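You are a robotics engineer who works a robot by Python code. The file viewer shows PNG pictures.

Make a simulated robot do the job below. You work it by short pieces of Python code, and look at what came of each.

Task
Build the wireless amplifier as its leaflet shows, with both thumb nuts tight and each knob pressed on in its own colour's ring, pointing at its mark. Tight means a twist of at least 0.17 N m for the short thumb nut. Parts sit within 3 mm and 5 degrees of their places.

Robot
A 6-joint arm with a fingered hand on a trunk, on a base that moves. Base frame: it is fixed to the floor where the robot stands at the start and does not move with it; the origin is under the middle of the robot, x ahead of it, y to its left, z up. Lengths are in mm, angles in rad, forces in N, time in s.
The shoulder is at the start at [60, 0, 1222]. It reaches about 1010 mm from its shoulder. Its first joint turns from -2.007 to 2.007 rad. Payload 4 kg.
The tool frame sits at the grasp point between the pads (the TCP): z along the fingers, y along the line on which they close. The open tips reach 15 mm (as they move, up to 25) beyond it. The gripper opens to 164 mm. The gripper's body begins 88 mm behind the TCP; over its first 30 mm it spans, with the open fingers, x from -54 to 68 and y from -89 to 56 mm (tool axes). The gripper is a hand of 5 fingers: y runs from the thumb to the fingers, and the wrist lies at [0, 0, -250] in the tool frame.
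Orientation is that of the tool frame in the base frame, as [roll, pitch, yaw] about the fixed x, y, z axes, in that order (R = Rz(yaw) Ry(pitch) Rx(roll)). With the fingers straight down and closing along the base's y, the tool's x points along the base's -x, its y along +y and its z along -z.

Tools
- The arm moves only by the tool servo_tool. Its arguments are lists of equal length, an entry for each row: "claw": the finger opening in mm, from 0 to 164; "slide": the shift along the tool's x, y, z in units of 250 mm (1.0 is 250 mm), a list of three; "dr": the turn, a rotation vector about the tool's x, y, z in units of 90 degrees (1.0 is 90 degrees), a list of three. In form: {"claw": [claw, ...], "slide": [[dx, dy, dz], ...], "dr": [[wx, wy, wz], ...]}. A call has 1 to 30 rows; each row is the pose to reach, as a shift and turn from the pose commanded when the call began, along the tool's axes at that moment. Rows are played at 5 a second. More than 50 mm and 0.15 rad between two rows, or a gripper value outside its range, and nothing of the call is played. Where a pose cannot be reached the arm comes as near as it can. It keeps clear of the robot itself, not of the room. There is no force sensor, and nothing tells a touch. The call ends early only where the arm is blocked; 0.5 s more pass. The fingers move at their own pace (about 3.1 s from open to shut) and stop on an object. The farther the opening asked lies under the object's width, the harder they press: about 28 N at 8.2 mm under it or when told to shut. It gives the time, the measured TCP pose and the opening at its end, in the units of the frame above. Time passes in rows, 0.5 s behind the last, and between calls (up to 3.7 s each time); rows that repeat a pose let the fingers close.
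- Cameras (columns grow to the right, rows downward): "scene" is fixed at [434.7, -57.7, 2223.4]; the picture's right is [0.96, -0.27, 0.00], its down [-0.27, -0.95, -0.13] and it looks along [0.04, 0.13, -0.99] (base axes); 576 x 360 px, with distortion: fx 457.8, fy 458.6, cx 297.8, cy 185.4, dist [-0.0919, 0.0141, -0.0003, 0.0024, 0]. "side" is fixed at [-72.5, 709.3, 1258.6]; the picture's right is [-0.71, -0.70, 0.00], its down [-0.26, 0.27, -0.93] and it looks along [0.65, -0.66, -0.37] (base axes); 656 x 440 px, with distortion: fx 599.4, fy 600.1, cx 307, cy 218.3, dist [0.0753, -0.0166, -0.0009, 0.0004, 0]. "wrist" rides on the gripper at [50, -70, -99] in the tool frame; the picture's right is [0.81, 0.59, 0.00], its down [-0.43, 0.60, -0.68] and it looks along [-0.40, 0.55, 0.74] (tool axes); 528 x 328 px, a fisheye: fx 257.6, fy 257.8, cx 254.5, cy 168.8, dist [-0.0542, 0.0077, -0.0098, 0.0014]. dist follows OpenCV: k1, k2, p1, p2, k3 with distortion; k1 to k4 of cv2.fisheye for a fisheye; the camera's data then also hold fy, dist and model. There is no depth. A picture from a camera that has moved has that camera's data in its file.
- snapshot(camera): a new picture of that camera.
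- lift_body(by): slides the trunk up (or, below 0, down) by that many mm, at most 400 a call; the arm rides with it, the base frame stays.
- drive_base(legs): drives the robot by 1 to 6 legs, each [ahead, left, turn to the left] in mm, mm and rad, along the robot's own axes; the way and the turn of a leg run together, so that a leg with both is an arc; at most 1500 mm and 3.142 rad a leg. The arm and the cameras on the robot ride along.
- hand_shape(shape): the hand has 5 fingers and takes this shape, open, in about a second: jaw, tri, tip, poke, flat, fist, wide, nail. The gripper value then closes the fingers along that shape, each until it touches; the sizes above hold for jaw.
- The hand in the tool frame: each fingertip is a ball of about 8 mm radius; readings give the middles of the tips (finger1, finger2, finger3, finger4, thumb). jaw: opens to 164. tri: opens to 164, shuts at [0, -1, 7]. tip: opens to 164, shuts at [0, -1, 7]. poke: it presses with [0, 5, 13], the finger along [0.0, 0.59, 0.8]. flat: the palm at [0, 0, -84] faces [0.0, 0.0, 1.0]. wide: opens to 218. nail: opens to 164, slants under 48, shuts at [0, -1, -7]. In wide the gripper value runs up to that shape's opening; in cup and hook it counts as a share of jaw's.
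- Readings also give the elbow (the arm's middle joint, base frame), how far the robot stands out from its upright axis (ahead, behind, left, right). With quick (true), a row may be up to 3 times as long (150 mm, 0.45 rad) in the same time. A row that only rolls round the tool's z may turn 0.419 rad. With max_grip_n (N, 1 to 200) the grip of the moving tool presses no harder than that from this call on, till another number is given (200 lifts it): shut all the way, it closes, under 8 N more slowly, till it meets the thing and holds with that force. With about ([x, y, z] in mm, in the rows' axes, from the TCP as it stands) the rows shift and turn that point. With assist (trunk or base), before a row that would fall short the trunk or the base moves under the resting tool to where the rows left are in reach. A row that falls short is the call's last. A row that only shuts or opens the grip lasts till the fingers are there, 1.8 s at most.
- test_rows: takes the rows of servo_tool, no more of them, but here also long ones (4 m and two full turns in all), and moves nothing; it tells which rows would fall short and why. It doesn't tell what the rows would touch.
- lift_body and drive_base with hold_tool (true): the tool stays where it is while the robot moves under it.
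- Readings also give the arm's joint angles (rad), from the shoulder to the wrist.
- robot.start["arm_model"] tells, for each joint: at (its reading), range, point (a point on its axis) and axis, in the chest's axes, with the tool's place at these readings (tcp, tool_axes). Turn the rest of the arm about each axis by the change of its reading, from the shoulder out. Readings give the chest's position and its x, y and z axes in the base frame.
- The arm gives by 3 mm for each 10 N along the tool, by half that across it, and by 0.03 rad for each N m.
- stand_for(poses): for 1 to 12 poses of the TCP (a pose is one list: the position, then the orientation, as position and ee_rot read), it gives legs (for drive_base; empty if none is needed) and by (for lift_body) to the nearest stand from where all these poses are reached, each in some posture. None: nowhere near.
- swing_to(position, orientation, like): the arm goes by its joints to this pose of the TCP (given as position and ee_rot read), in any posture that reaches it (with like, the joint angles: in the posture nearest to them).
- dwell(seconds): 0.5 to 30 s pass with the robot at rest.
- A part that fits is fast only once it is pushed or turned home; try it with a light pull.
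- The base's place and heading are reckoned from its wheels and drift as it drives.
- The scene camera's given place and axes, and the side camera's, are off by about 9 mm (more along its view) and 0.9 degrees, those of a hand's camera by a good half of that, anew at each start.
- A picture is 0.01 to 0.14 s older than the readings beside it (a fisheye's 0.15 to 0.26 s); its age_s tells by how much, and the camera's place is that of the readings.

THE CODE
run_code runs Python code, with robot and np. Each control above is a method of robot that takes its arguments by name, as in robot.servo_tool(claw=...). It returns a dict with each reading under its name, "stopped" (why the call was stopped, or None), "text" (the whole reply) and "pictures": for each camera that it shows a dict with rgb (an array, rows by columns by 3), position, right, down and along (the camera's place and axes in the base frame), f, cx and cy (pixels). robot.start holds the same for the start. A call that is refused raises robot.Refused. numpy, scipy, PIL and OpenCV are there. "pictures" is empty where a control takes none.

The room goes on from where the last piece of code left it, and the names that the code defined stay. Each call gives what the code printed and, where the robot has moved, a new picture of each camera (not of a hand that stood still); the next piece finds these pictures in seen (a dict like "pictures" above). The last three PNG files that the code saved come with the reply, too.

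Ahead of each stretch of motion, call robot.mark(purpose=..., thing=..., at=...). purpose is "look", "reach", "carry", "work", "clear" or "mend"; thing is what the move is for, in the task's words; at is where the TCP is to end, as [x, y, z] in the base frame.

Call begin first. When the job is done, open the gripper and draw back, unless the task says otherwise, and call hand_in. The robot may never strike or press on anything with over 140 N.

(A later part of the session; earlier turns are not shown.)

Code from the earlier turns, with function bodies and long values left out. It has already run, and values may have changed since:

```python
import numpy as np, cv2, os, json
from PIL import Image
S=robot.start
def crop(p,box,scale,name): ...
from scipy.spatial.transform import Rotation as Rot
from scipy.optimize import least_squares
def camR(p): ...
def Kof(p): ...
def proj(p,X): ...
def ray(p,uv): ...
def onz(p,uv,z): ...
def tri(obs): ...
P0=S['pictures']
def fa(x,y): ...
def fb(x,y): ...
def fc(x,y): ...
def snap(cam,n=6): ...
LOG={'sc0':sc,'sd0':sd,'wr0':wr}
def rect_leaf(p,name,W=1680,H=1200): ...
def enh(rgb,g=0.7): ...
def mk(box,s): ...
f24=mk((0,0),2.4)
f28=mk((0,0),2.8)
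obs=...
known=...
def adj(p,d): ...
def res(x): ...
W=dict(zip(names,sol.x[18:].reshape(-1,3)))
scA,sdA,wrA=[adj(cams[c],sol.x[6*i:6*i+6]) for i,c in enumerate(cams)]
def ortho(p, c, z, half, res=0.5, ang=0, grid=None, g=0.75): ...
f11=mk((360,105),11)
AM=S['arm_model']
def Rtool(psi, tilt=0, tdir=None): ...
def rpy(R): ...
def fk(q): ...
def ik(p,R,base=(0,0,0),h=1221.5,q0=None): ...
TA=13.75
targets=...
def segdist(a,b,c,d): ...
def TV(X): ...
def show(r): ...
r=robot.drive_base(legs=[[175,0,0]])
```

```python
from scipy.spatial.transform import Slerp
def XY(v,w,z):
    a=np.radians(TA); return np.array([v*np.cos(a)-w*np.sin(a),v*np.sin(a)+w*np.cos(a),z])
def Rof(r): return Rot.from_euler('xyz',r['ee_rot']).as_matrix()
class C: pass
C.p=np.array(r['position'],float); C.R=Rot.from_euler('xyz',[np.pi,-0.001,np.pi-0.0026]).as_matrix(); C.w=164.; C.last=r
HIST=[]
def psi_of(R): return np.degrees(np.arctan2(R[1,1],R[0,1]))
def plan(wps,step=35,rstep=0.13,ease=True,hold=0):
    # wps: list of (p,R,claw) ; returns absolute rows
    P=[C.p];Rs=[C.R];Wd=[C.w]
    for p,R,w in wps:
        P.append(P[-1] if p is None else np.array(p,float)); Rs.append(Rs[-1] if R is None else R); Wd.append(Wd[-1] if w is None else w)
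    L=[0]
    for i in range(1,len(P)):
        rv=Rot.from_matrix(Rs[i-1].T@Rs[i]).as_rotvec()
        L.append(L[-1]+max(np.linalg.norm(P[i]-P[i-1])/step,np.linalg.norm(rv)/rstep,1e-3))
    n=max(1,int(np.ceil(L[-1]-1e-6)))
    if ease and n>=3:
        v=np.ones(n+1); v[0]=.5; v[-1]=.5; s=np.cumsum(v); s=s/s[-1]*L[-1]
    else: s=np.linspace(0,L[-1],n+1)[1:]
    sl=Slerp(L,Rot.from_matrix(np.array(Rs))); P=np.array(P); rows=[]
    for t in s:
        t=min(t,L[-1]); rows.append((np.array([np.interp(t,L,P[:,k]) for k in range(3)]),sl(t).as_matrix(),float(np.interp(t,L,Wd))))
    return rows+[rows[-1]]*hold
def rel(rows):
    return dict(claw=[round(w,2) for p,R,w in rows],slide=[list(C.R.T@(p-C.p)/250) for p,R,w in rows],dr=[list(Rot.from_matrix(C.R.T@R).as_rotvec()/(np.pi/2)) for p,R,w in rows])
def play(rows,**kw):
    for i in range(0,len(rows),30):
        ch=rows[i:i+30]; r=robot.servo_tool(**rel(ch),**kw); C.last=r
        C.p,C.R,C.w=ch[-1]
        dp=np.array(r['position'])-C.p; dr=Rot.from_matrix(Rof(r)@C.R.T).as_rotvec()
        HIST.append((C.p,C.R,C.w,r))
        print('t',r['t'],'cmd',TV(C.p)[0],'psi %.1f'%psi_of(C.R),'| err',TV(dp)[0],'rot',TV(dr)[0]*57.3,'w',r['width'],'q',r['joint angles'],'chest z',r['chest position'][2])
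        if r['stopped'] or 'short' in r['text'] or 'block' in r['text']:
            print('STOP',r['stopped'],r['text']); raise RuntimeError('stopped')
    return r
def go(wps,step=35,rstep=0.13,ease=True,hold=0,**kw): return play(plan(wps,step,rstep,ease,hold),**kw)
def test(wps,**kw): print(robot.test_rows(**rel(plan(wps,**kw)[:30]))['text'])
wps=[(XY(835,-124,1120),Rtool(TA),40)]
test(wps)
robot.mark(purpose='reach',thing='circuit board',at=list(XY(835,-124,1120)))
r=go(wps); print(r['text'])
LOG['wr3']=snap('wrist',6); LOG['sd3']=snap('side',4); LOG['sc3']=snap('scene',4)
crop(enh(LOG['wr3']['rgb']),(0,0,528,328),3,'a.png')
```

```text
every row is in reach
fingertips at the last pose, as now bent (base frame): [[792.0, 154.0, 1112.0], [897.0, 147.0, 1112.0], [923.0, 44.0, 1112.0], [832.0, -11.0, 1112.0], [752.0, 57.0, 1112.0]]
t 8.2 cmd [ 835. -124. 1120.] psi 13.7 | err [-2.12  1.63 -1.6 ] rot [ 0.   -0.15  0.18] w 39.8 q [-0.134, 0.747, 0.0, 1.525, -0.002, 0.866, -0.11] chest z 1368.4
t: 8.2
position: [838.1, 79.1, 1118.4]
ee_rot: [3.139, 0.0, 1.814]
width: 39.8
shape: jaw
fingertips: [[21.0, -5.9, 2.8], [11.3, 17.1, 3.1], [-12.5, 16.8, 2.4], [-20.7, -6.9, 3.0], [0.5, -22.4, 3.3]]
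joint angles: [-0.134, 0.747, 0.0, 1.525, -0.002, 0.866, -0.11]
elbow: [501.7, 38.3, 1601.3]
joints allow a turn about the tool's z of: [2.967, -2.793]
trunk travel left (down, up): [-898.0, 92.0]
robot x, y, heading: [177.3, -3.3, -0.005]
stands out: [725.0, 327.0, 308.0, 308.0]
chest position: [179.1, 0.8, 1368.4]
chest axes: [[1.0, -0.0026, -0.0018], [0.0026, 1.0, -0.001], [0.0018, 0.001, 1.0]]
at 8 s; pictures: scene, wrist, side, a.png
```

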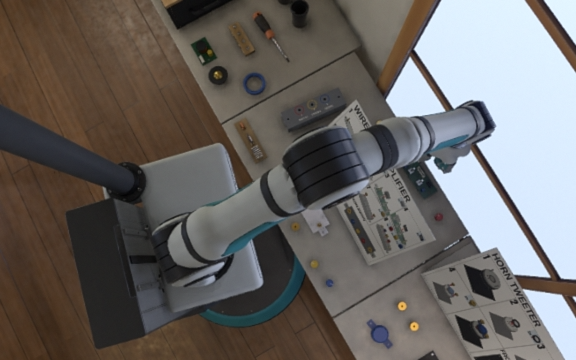

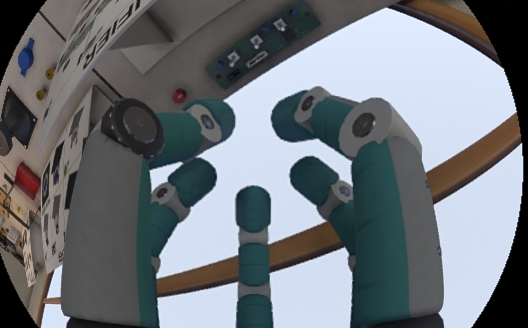

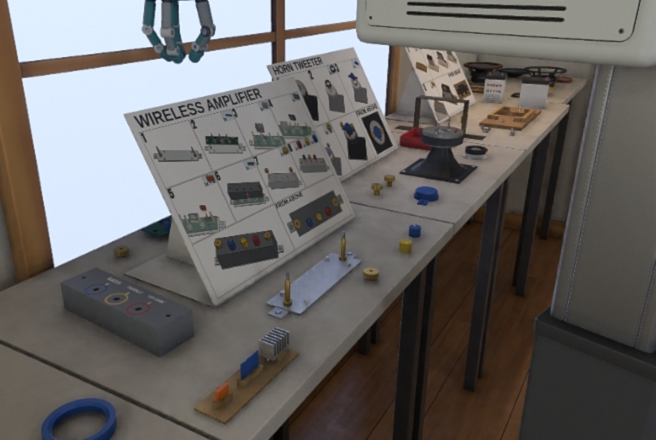

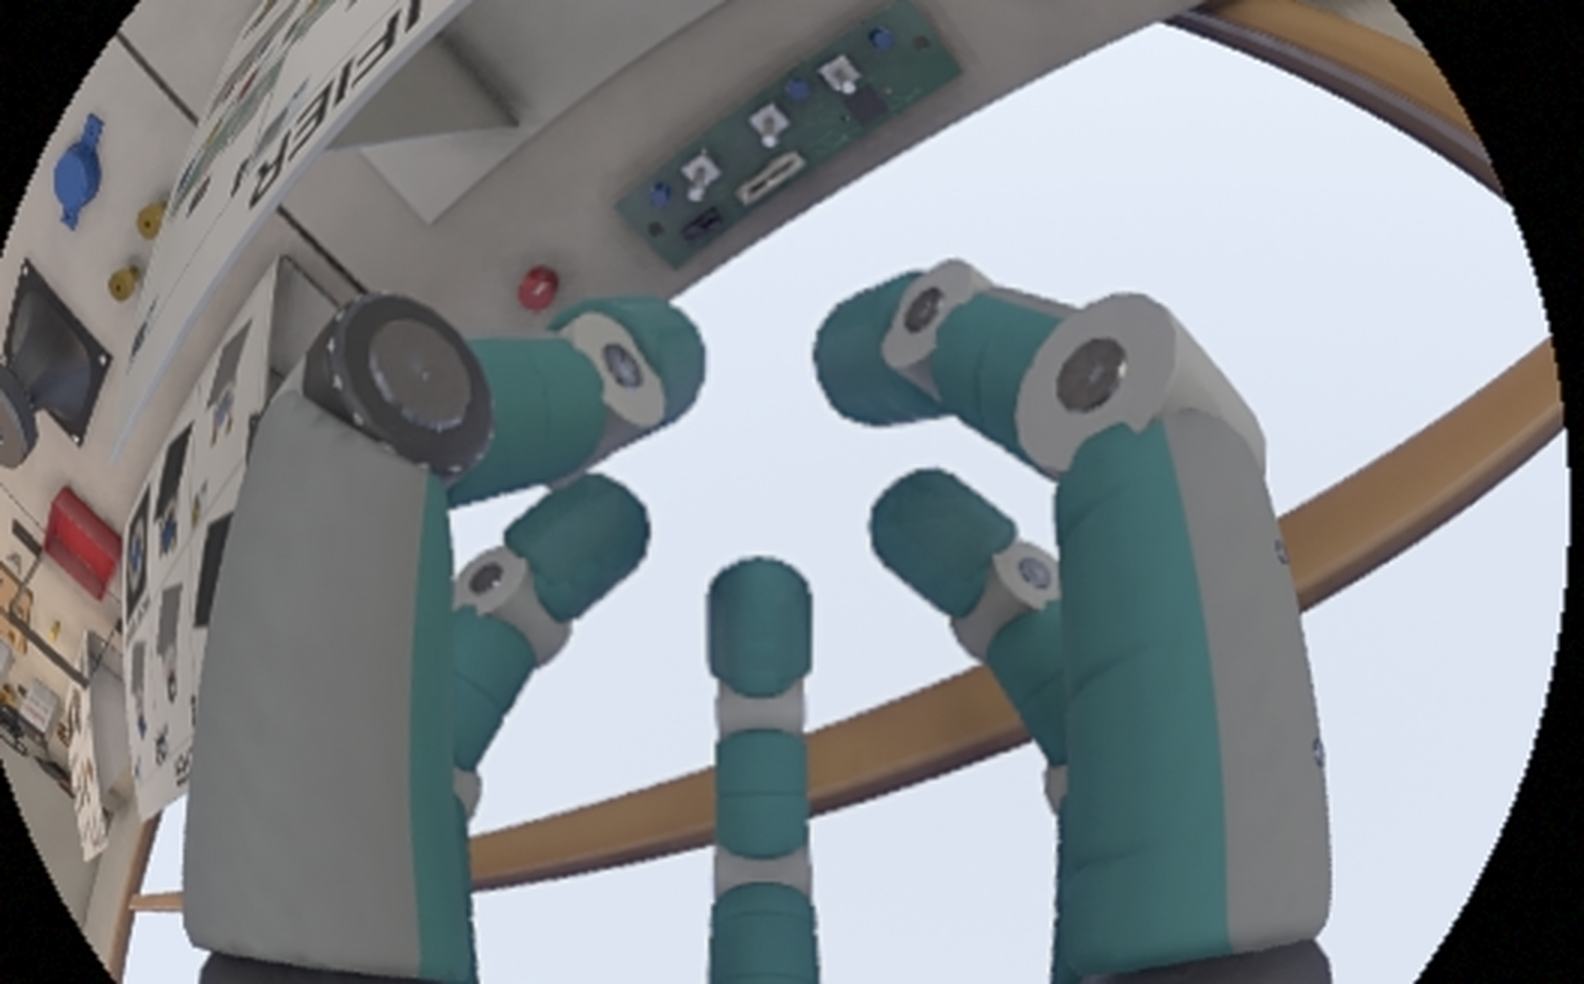

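```python
s=robot.snapshot(camera='wrist'); print(s.keys(), s['text'])
p=LOG['wr3']
# nominal mount
yc=np.radians(36); 
Rm0=Rtool(90).T@camR(P0['wrist']); print(Rm0.T.round(4).tolist())
tm0=np.array([50,-70,-99.])
def toolpose(p):
    R=camR(p)@Rm0.T; return np.array(p['position'])-R@tm0,R
for k in('wr0','wr1','wr2','wr3'):
    t,R=toolpose(LOG[k]); print(k,t,np.round(rpy(R),4).tolist())
camT=dict(p); camT['position']=tm0; camT['right'],camT['down'],camT['along']=Rm0.T
im=np.array(Image.fromarray(enh(p['rgb'])).resize((1584,984),Image.LANCZOS))
for f in r['fingertips']:
    u=(proj(camT,f)[0]+.5)*3; d=np.linalg.norm(np.array(f)-tm0); cv2.circle(im,(int(u[0]),int(u[1])),int(8/d*257*3),(255,0,0),1)
Image.fromarray(im).save('a.png')
crop(enh(p['rgb']),(160,0,330,115),9,'b.png')
crop(enh(LOG['sc3']['rgb']),(380,70,520,210),8,'c.png')
```

```text
dict_keys(['stopped', 'text', 'taken', 'pictures']) taken
[[0.8092, 0.5876, -0.0008], [-0.4329, 0.5951, -0.6771], [-0.3974, 0.5482, 0.7359]]
wr0 [ 396.9 -247.7 1153.4] [3.1416, 0.0, 3.1416]
wr1 [ 396.52 -246.98 1304.23] [-3.1401, -0.0012, 3.141]
wr2 [ 574.55 -248.79 1304.49] [-3.1407, -0.0029, 3.1395]
wr3 [ 837.62   79.95 1119.26] [3.1389, 0.0035, 1.8139]
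at 8 s; pictures: a.png, b.png, c.png
```

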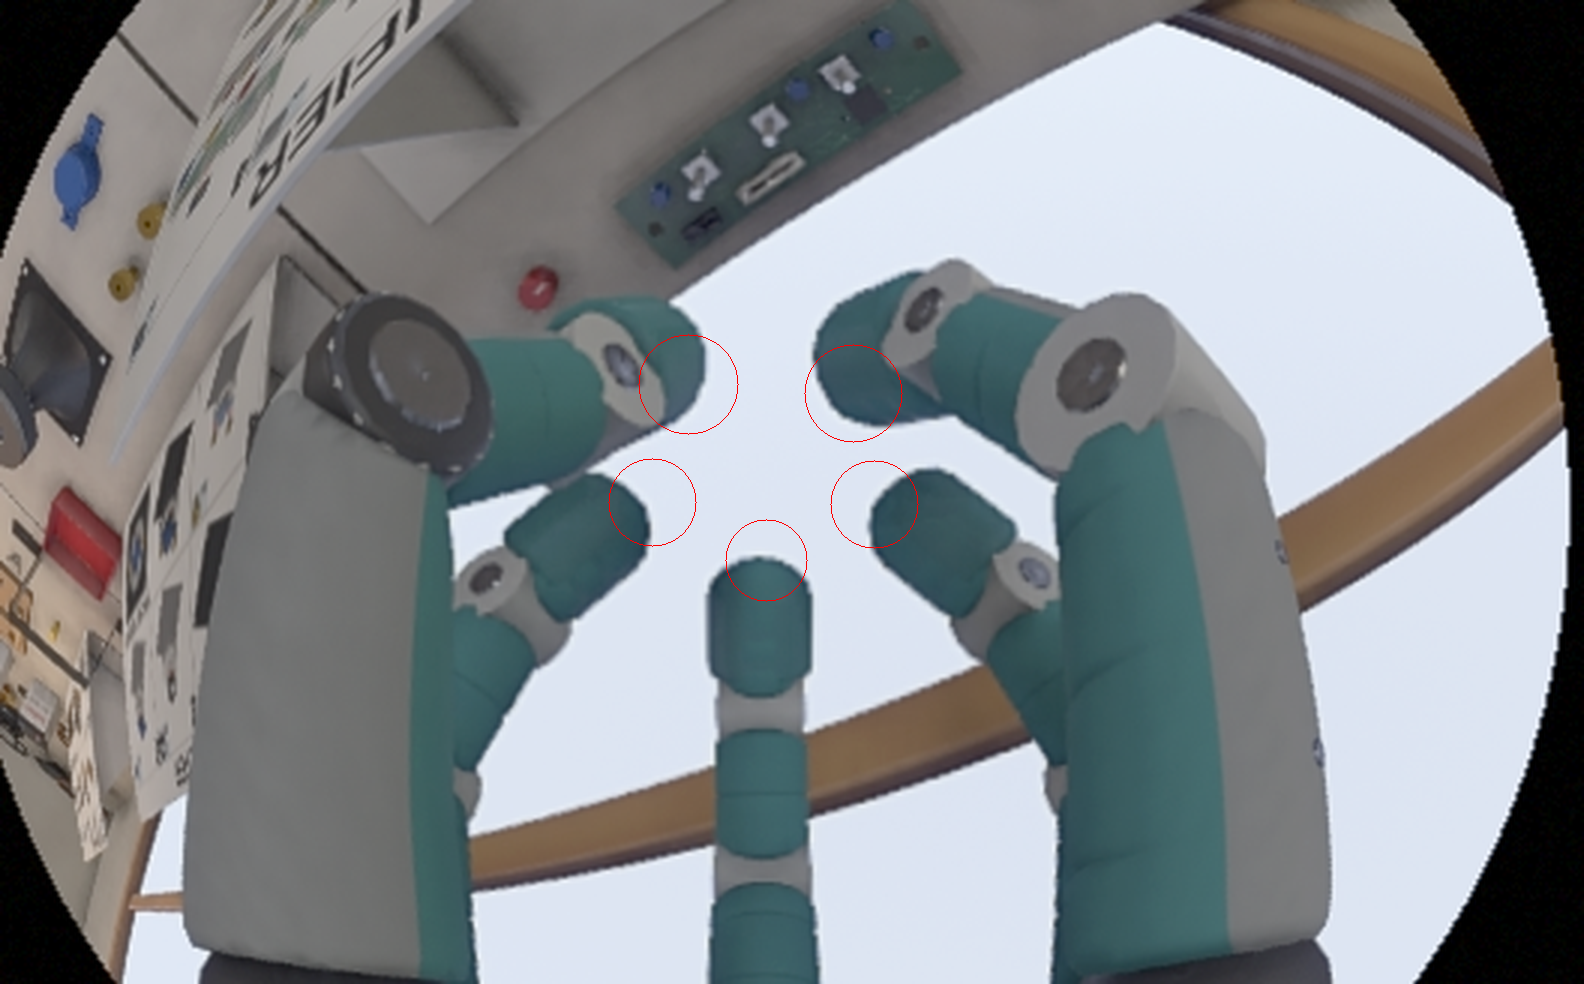

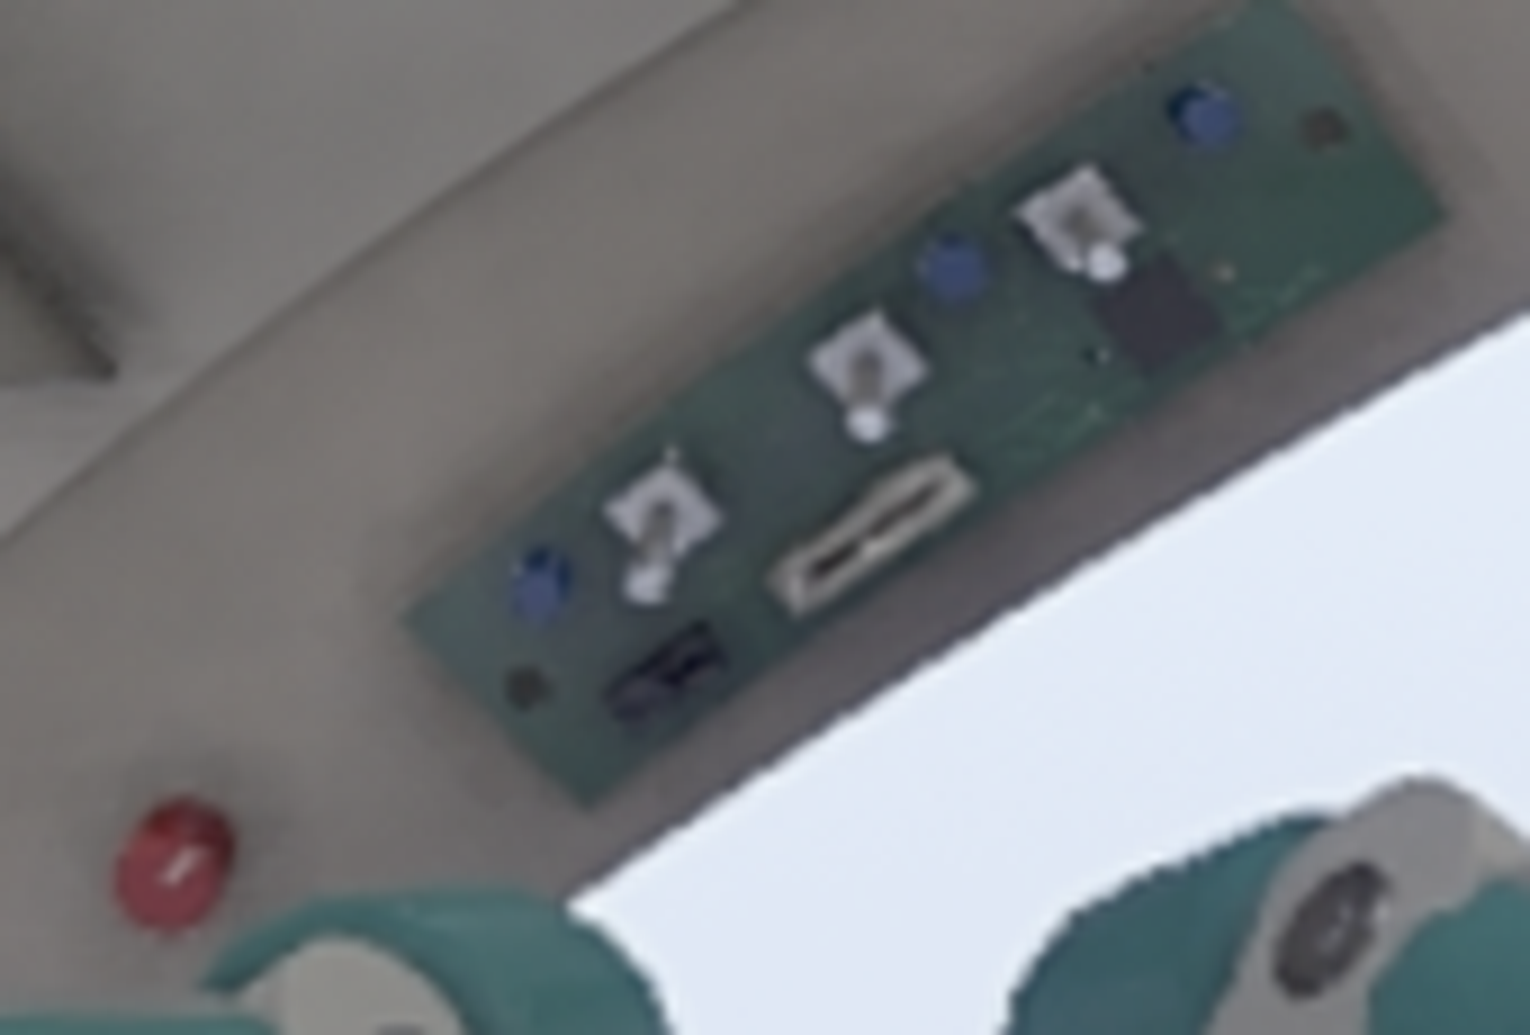

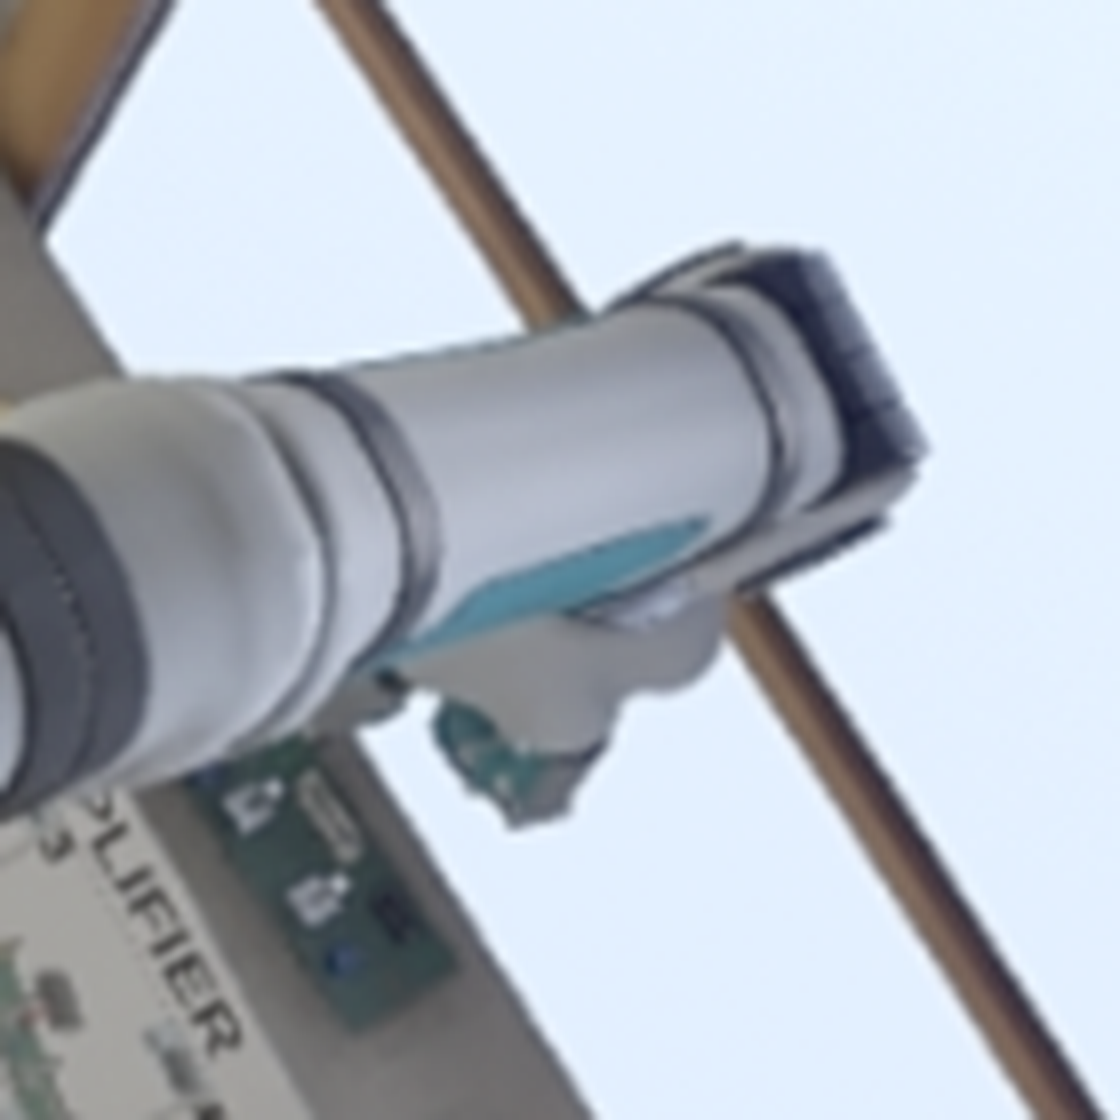

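```python
def view(p,box,s,g=0.7):
    im=Image.fromarray(enh(p['rgb'],g)).crop(box); return np.array(im.resize((int(im.width*s),int(im.height*s)),Image.BICUBIC))
def circ(im,cam,X,rad,box,s,col=(255,0,0)):
    u=(proj(cam,X)[0]-box[:2]+.5)*s; d=np.linalg.norm(np.array(X)-cam['position']); cv2.circle(im,(int(u[0]),int(u[1])),max(1,int(rad/d*cam['f']*s)),col,1,cv2.LINE_AA)
im=view(LOG['wr0'],(0,0,528,328),3)
for f in S['fingertips']: circ(im,camT,f,8,(0,0),3)
Image.fromarray(im).save('a.png')
box=(125,0,235,80); im=view(LOG['sd3'],box,12)
for f in r['fingertips']: circ(im,sdA,np.array(r['position'])+Rof(r)@f,8,box,12)
Image.fromarray(im).save('b.png')
print(np.abs(seen['wrist']['rgb'].astype(int)-LOG['wr3']['rgb']).mean(), seen['wrist']['age_s'], LOG['wr3']['age_s'], seen['wrist']['position'], LOG['wr3']['position'])
```

```text
2.3709118625277164 0.179 0.179 [ 757.3  111.9 1217.9] [ 757.3  111.9 1217.9]
at 8 s; pictures: a.png, b.png
```

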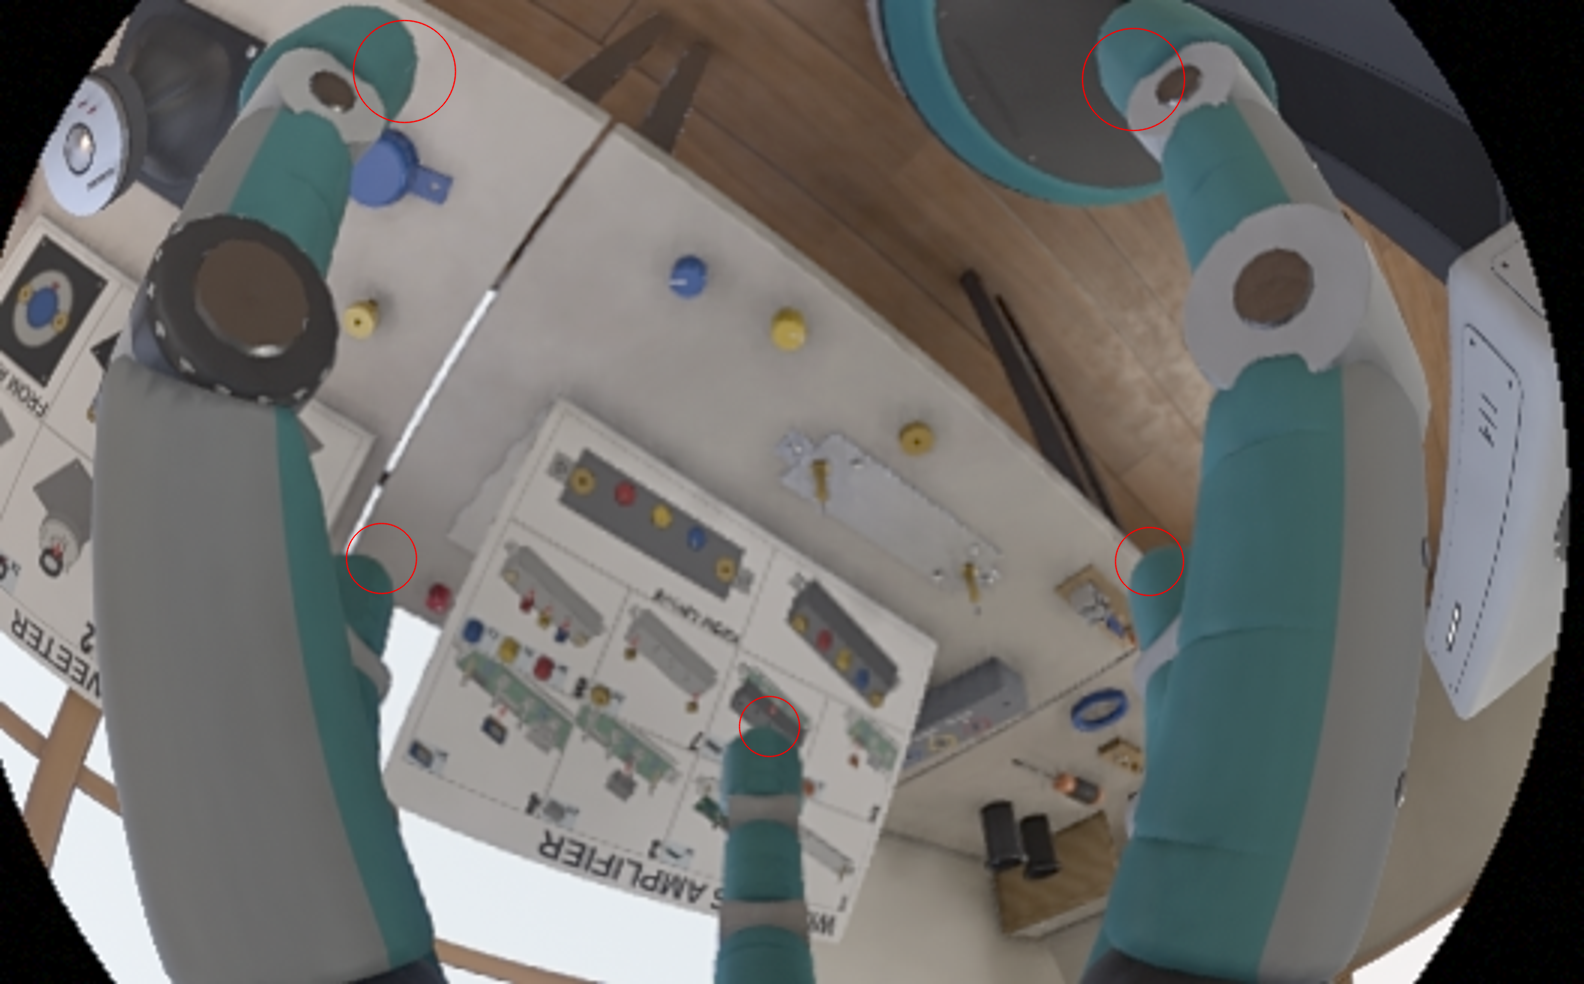

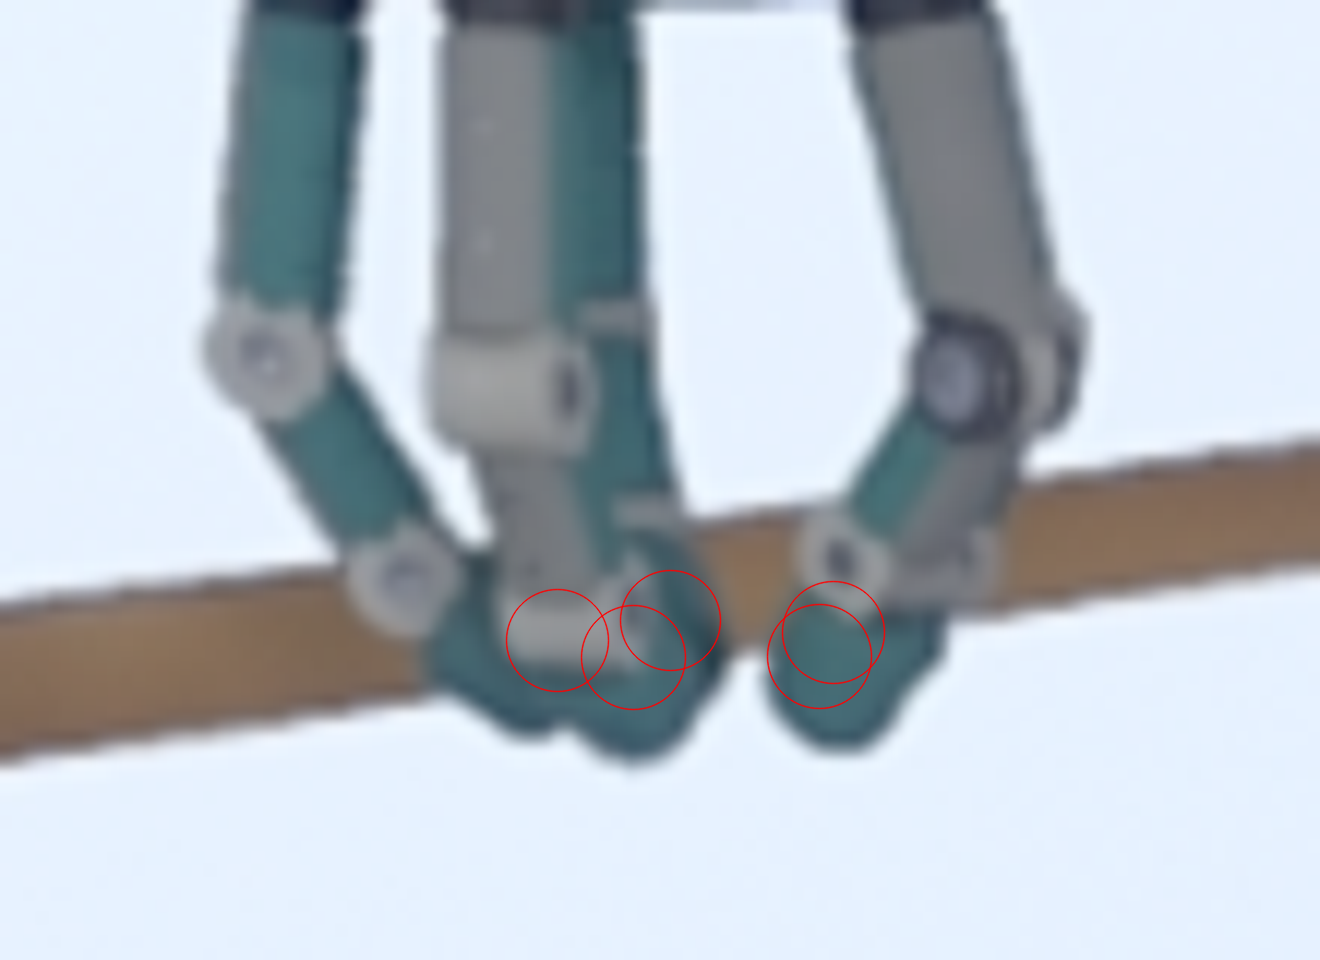

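```python
def poly(im,cam,Xs,box,s,col=(255,0,0),closed=False,n=12):
    Xs=np.array(Xs,float)
    if closed: Xs=np.vstack([Xs,Xs[:1]])
    Q=np.vstack([np.linspace(a,b,n) for a,b in zip(Xs[:-1],Xs[1:])])
    u=(proj(cam,Q)-np.array(box[:2])+.5)*s-.5
    cv2.polylines(im,[np.round(np.clip(u,-2e4,2e4)*16).astype(np.int32)],False,col,1,cv2.LINE_AA,4)
outs=[]
for k,cam in(('wr3',LOG['wr3']),('wr2',LOG['wr2']),('sc3',scA)):
    im=view(LOG[k],(0,0,LOG[k]['rgb'].shape[1],LOG[k]['rgb'].shape[0]),3)
    for z in(1094,1119): poly(im,cam,[XY(925,130,z),XY(925,-550,z)],(0,0),3,n=60)
    poly(im,cam,[W[a] for a in('leafTL','leafTR','leafBR','leafBL')],(0,0),3,(255,255,0),True,30)
    poly(im,cam,[XY(903,312,796),XY(903,-389,796),XY(404,-389,796),XY(404,312,796)],(0,0),3,(0,255,0),True,40)
    outs.append(im)
for n,im in zip('abc',outs): Image.fromarray(im).save(n+'.png')
```

```text
at 8 s; pictures: a.png, b.png, c.png
```

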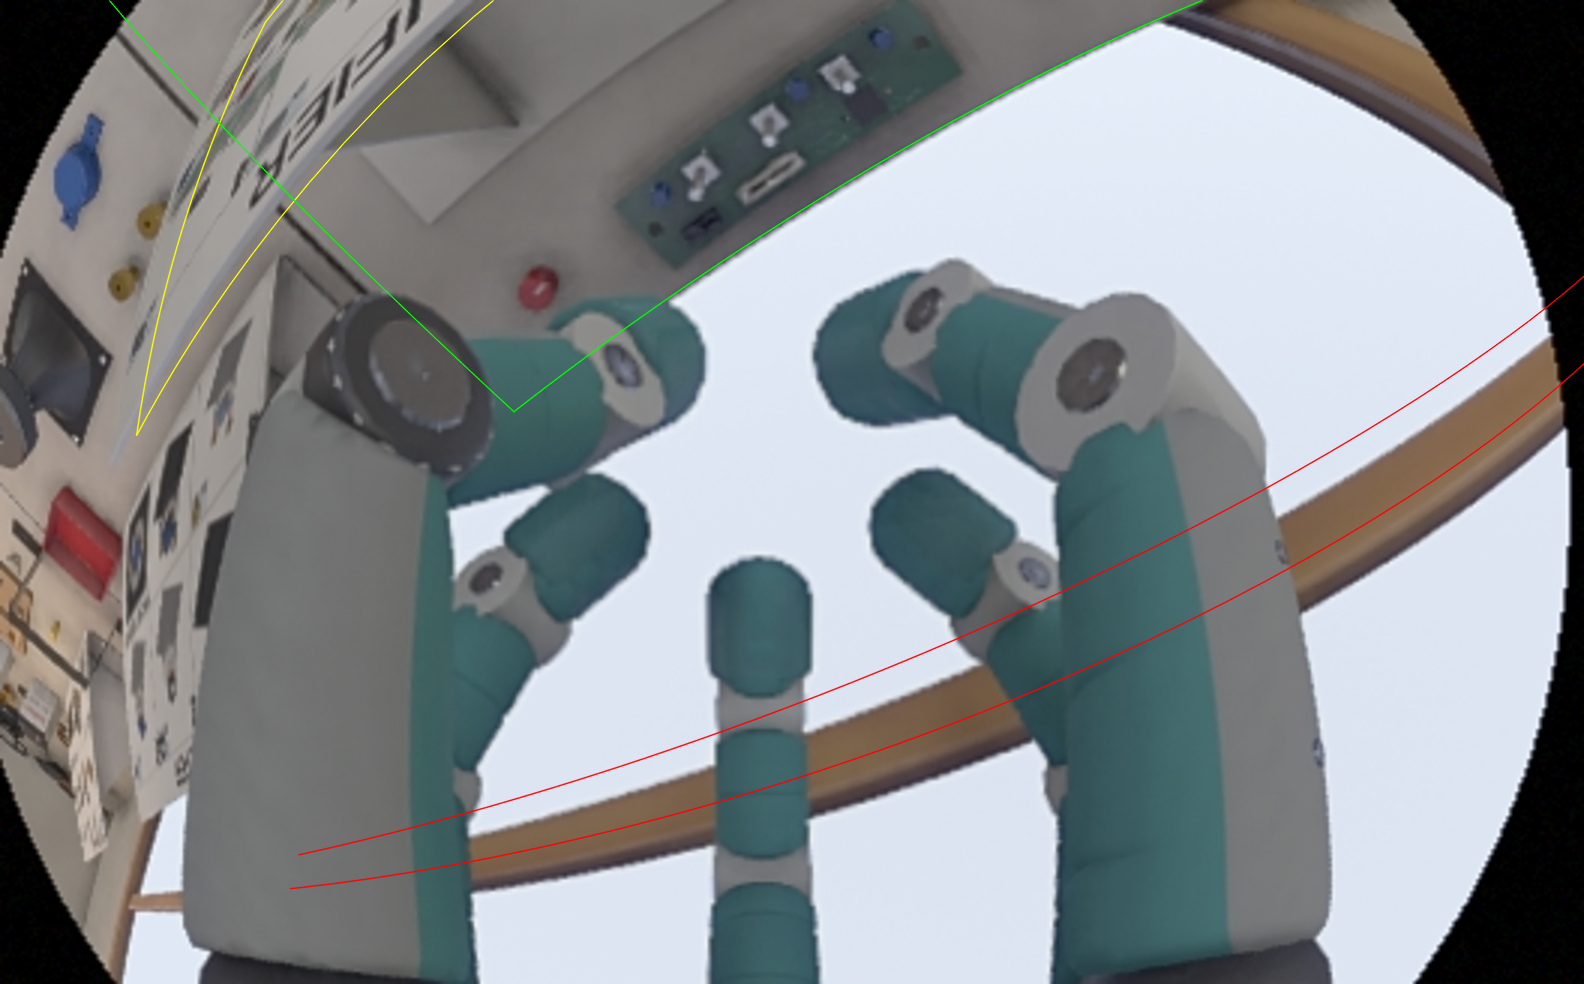

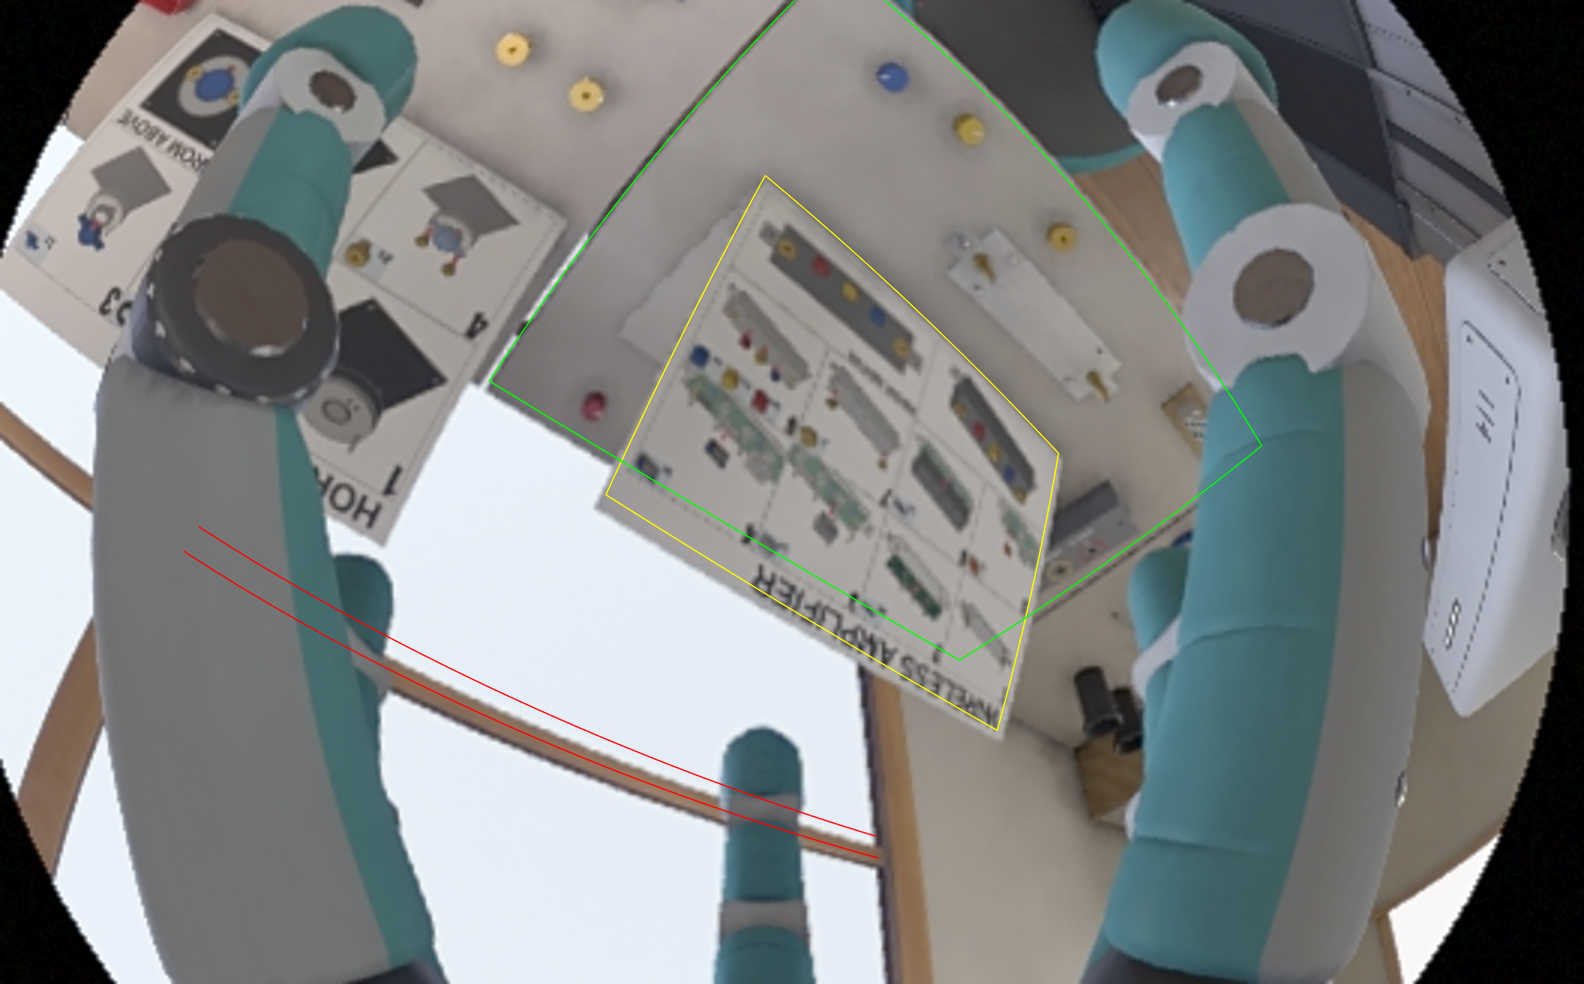

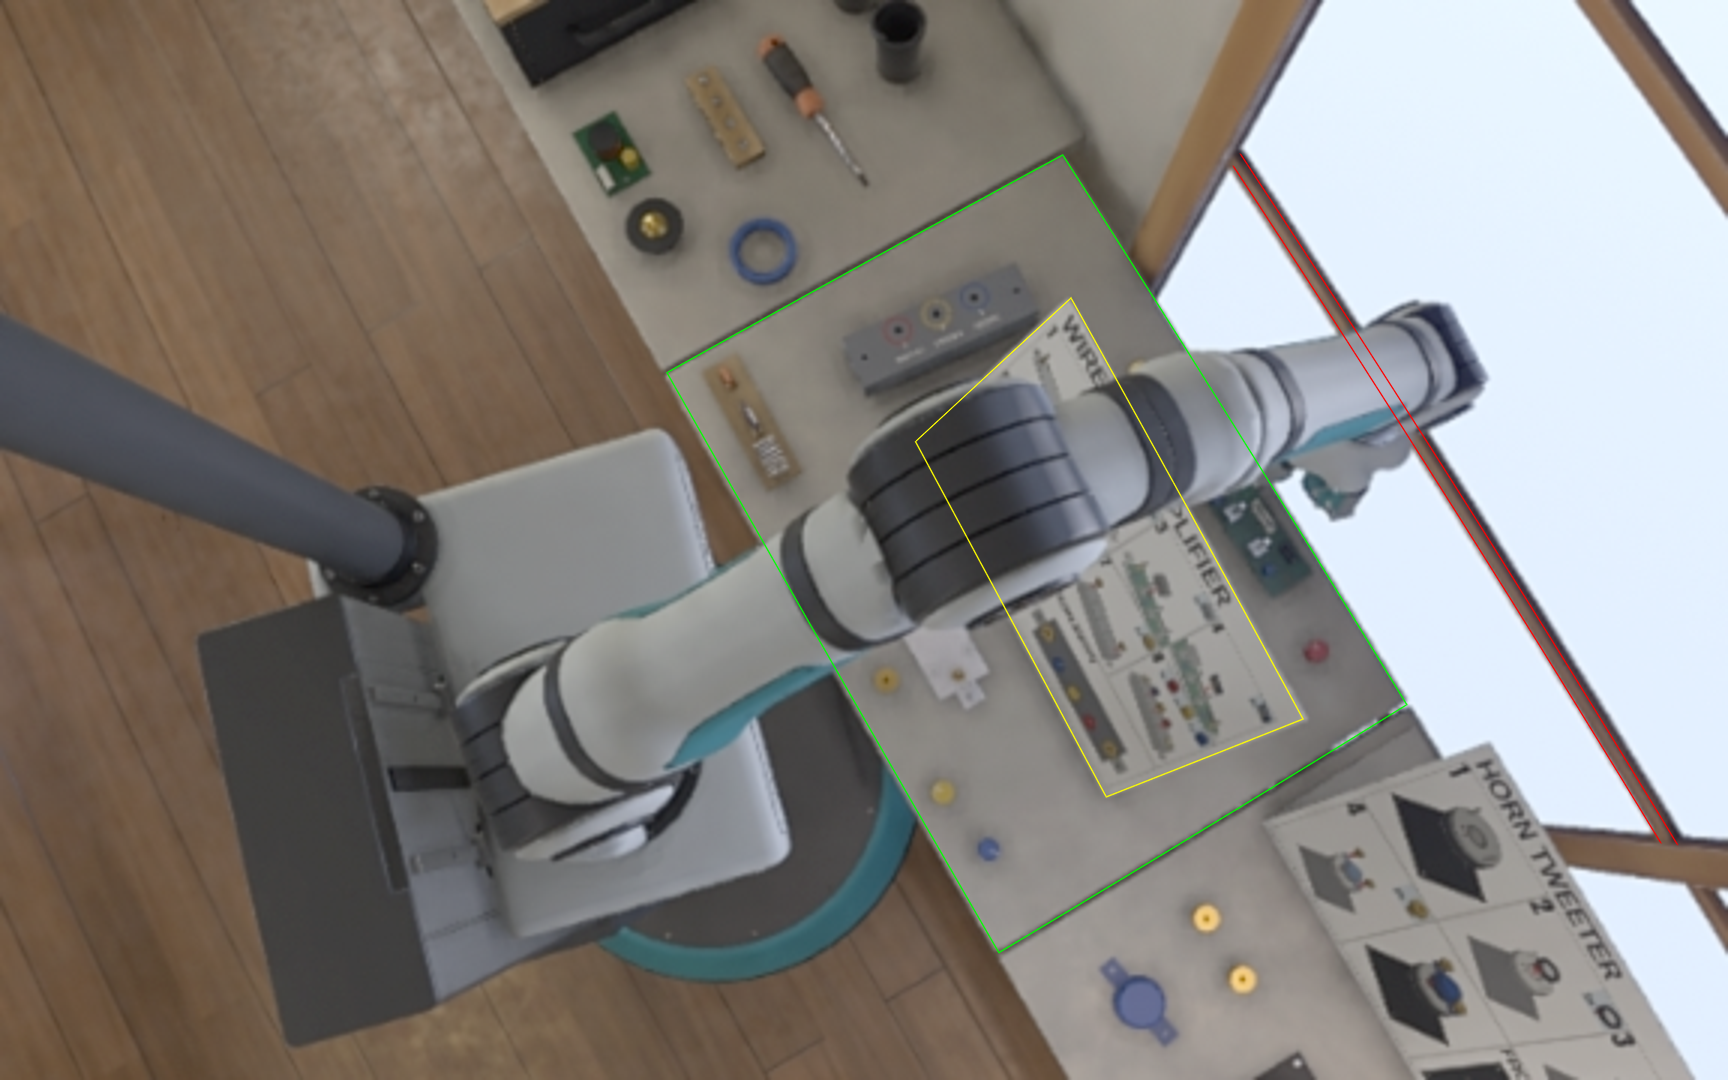

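```python
f3=mk((0,0),3); f9=mk((160,0),9)
LOG['sc']=LOG['sc0']; LOG['sd']=LOG['sd0']
O={}
def add(view,**kw):
    for k,uv in kw.items(): O.setdefault(k,{})[view]=np.array(uv,float)
for k,o in obs.items():
    if k in known or k.startswith('win'): continue
    for c,uv in o.items(): add('wr0' if c=='wr' else c,**{k:uv})
add('wr3',leafTR=f3(113,463),kR=f9(168,882),bFR=f9(403,620),bBR=f9(590,808),bBL=f9(1448,212),holeL=f9(1324,128),holeR=f9(527,688),sh3=f9(646,585),sh2=f9(868,422),sh1=f9(1104,262),tn1=f3(150,221),tn2=f3(122,285),hornBL=f3(283,256),foot=f3(430,222))
add('wr2',tn2=f3(513,48),tn1=f3(586,95),kB=f3(892,79),kY=f3(970,131),nutF=f3(1063,239),leafBR=f3(764,177),leafTR=f3(595,507),leafTL=f3(1001,738),leafBL=f3(1060,453),hornTL=f3(384,546),hornBL=f3(567,222),kR=f3(593,408),foot=f3(620,329),postRbase=f3(980,260))
add('wr0',foot=fc(195,595),kR=fc(180,700),hornBL=fc(75,428))
add('sc',hornBL=f28(1180,766),bBR=f11(852,942),bFR=f11(712,1040),bBL=f11(472,388),holeL=f11(415,452),sh1=f11(508,567),sh2=f11(596,698),sh3=f11(686,828),kR=f11(872,1230))
# fingertip ball centres
FT={'wr0':{4:f3(365,52),0:f3(1148,48),1:f3(1172,580),2:f3(762,766),3:f3(358,587)},
    'wr3':{4:f3(645,355),0:f3(872,366),1:f3(925,522),2:f3(760,608),3:f3(595,530)}}
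FX=[('sd','wr0',{1:f24(1259,112),2:f24(1102,100),3:f24(1135,86),0:f24(1382,103),4:f24(1295,87)}),
    ('sc','wr0',{1:f28(765,870),2:f28(888,832),3:f28(963,943)})]
AZ=np.radians([-18,54,126,198,270])
PRE={'wr0','wr1'}
from scipy.sparse import lil_matrix
class B: pass
def toolof(x,v):
    t,R=toolpose(LOG[v]); d=x[v]
    t=t+d[:3]; R=Rot.from_rotvec(d[3:]).as_matrix()@R
    if v in PRE:
        Q=Rot.from_euler('z',x['drive'][2]).as_matrix(); t=Q@t+np.r_[x['drive'][:2],0]; R=Q@R
    return t,R
def mountof(x): return tm0+x['mount'][:3],Rot.from_rotvec(x['mount'][3:]).as_matrix()@Rm0
def wcam(t,R,x=None,p=None):
    tm,Rm=mountof(B.x if x is None else x); q=dict(LOG['wr0'] if p is None else p); q['position']=t+R@tm; q['right'],q['down'],q['along']=(R@Rm).T; return q
def camof(x,v):
    if v in('sc','sd'): return adj(P0['scene' if v=='sc' else 'side'],x[v])
    return wcam(*toolof(x,v),x,LOG[v])
B.x={}
def BA(extra=None,verbose=True,ps=0.4,pp=0.4,pr=0.0012):
    views=sorted({v for o in O.values() for v in o}|{'sc','sd'})
    x0={'mount':np.zeros(6),'drive':np.zeros(3),'ft':np.array([90,7,28,7.])}
    for v in views: x0[v]=np.zeros(6)
    for k in x0:
        if k in B.x: x0[k]=B.x[k].copy()
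    cs={v:camof(x0,v) for v in views}
    names=[k for k,o in O.items() if len(o)>=2]
    for k in names: x0['P'+k]=tri([(cs[v],uv) for v,uv in O[k].items()])[0]
    keys=list(x0); sz=np.cumsum([0]+[len(x0[k]) for k in keys])
    unp=lambda z:{k:z[sz[i]:sz[i+1]] for i,k in enumerate(keys)}
    byv={v:[k for k in names if v in O[k]] for v in views}
    def res(z,rep=False):
        x=unp(z); r=[]; cs={v:camof(x,v) for v in views}
        for v in views:
            if byv[v]:
                e=proj(cs[v],[x['P'+k] for k in byv[v]])-np.array([O[k][v] for k in byv[v]]); r+=list(e.ravel()/ps)
                if rep: print(v,'rms %.2f'%np.sqrt((e**2).mean()),{k:q.round(1).tolist() for k,q in zip(byv[v],e) if np.abs(q).max()>.8},'d',x[v][:3],x[v][3:]*57.3)
            if v in('sc','sd'): r+=list(x[v][:3]/8)+list(x[v][3:]/.011)
            else: r+=list(x[v][:3]/pp)+list(x[v][3:]/pr)
        ct=wcam(np.zeros(3),np.eye(3),x)
        ring=lambda a,b:np.c_[a*np.cos(AZ),a*np.sin(AZ),np.full(5,b)]
        for v,(a,b) in(('wr0',x['ft'][:2]),('wr3',x['ft'][2:])):
            e=np.array([proj(ct,ring(a,b)[i])[0]-uv for i,uv in FT[v].items()]); r+=list(e.ravel()/1.5)
            if rep: print('ft',v,e.ravel())
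        for c,v,d in FX:
            t,R=toolof(x,v); e=np.array([proj(cs[c],t+R@ring(*x['ft'][:2])[i])[0]-uv for i,uv in d.items()]); r+=list(e.ravel()/.8)
            if rep: print('fx',c,e.ravel())
        r+=list(x['mount'][:3]/4)+list(x['mount'][3:]/.007)+list(x['drive']/[4,4,.008])+list((x['ft']-[90,7,28,7])/[5,1.5,5,3])
        if extra: r+=list(extra(x))
        return np.array(r)
    s=least_squares(res,np.concatenate([x0[k] for k in keys]),loss='soft_l1',x_scale='jac',max_nfev=40)
    B.x=unp(s.x); B.P={k:B.x['P'+k] for k in names}; B.cam={v:camof(B.x,v) for v in views}
    cov=np.linalg.pinv(s.jac.T@s.jac); sg=unp(np.sqrt(np.diag(cov)))
    if verbose:
        res(s.x,True); print('mount',B.x['mount'][:3],B.x['mount'][3:]*57.3,'+-',sg['mount'][:3],sg['mount'][3:]*57.3,'drive',B.x['drive'],'ft',B.x['ft'])
    B.sg=sg
BA()
for k,X in B.P.items(): print(k,TV(X)[0],B.sg['P'+k])
```

```text
sc rms 0.14 {} d [-3.7  -8.53  1.39] [ 0.85 -0.5  -0.95]
sd rms 0.33 {'leafTR': [-1.9, -0.8]} d [  4.6   -4.43 -17.03] [-0.32 -0.09 -0.4 ]
wr0 rms 0.47 {'leafBR': [0.1, -0.9], 'leafTR': [-2.1, -0.2]} d [-0.01  0.01 -0.  ] [-0.01  0.02 -0.  ]
wr2 rms 0.41 {'leafBL': [0.0, 1.7]} d [ 0.08 -0.04  0.13] [ 0.03 -0.02 -0.04]
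wr3 rms 0.16 {} d [-0.07  0.05 -0.11] [-0.01 -0.    0.03]
ft wr0 [-3.82  3.76  4.05  2.1  -0.33 -0.62  0.72 -4.05 -1.12 -0.67]
ft wr3 [-1.95  2.6   2.28 -1.82 -0.58  1.03  0.68 -1.14  1.36 -0.72]
fx sd [-0.61  0.05 -0.52  0.55  0.44  0.64  0.47 -0.43 -0.38  0.31]
fx sc [-0.54  0.55  0.11  0.69  0.08  0.04]
mount [-1.64  4.5   8.98] [0.03 0.38 0.38] +- [0.64 0.82 1.69] [0.13 0.16 0.16] drive [-0.68  0.94 -0.  ] ft [91.27  6.77 29.33  4.31]
leafTL [ 747.58  103.84 1063.54] [1.58 1.9  2.45]
leafBL [599.63 111.93 801.64] [1.72 2.08 2.77]
leafBR [ 578.43 -307.45  802.88] [1.36 1.3  2.64]
leafTR [ 727.87 -313.69 1065.23] [0.81 0.92 1.83]
nutF [445.21 -89.97 812.38] [1.7  1.71 2.36]
nutB [843.99  52.98 814.25] [1.9  1.87 3.16]
postLbase [512.65  51.69 803.74] [1.79 2.   2.59]
postRbase [ 511.6  -123.68  804.23] [1.54 1.57 2.46]
postLtop [512.55  50.59 851.97] [1.81 2.04 2.48]
postRtop [ 511.46 -123.72  853.83] [1.55 1.61 2.33]
red [639.37 216.43 839.69] [2.12 2.36 2.96]
yel [682.89 212.05 840.14] [2.11 2.32 3.  ]
blu [727.2  206.92 840.16] [2.1  2.28 3.05]
h1 [594.46 209.16 839.35] [1.97 2.35 2.8 ]
h2 [769.7  191.31 840.35] [2.11 2.24 3.11]
kY [ 437.15 -218.21  815.37] [1.63 1.51 2.28]
kB [ 448.24 -290.75  815.15] [1.63 1.47 2.35]
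tn1 [ 600.79 -460.33  821.38] [1.31 1.29 2.57]
tn2 [ 600.35 -530.77  820.31] [1.4  1.49 2.81]
hornTL [ 851.89 -411.6  1066.08] [1.36 1.06 2.51]
tabFR [ 404.72 -385.9   797.04] [1.92 1.91 2.43]
kR [ 845.   -292.75  813.58] [1.13 1.11 3.15]
bFR [ 835.27 -222.55  810.04] [1.55 1.53 5.1 ]
bBR [ 886.56 -219.91  810.75] [1.99 1.49 5.43]
bBL [868.7  -29.79 842.33] [ 6.81  4.97 26.56]
holeL [850.9  -37.04 821.23] [ 3.73  2.88 17.37]
sh3 [ 844.69 -167.77  866.38] [1.74 1.29 5.6 ]
sh2 [ 843.46 -124.66  865.13] [2.14 1.11 7.82]
sh1 [842.53 -80.98 863.3 ] [ 2.89  1.24 12.2 ]
hornBL [ 705.52 -411.79  804.05] [1.16 1.2  2.81]
foot [ 767.88 -316.08  802.37] [1.12 1.24 2.99]
at 8 s; pictures: none, as the robot has not moved
```

```python
def vz(cam,uv):
    d=TV(ray(cam,uv))[0]; o=TV(cam['position'])[0]; return o[[0,2]],d[[0,2]]/np.linalg.norm(d[[0,2]])
def x2(L):
    A=np.zeros((2,2));b=np.zeros(2)
    for o,d in L: M=np.eye(2)-np.outer(d,d);A+=M;b+=M@o
    X=np.linalg.solve(A,b); return X,[round(float(np.cross(d,X-o)),1) for o,d in L]
c=B.cam
print('rail lower front',x2([vz(c['wr3'],f3(900,696)),vz(c['wr3'],f3(600,803)),vz(c['wr2'],f3(550,731)),vz(c['sd'],f24(300,148)),vz(c['sc'],f28(1290,385))]))
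print('rail upper',x2([vz(c['wr3'],f3(900,770)),vz(c['wr3'],f3(600,857)),vz(c['wr2'],f3(550,752)),vz(c['sd'],f24(300,118))]))
for k in('sc',):
    print(TV(onz(c[k],[f28(992,145),f28(1310,655),f28(622,347)],799)))
print(TV(onz(c['wr3'],[f3(760,242),f3(1150,24)],799)))
```

```text
rail lower front (array([ 912.97, 1105.74]), [-0.5, -1.2, 0.4, 0.7, 0.7])
rail upper (array([ 912.58, 1125.4 ]), [-1.0, -1.2, 2.2, 0.0])
[[ 906.77  309.65  799.  ]
 [ 899.62 -385.43  799.  ]
 [ 408.28  314.43  799.  ]]
[[ 905.49 -175.27  799.  ]
 [ 905.59   91.81  799.  ]]
at 8 s; pictures: none, as the robot has not moved
```

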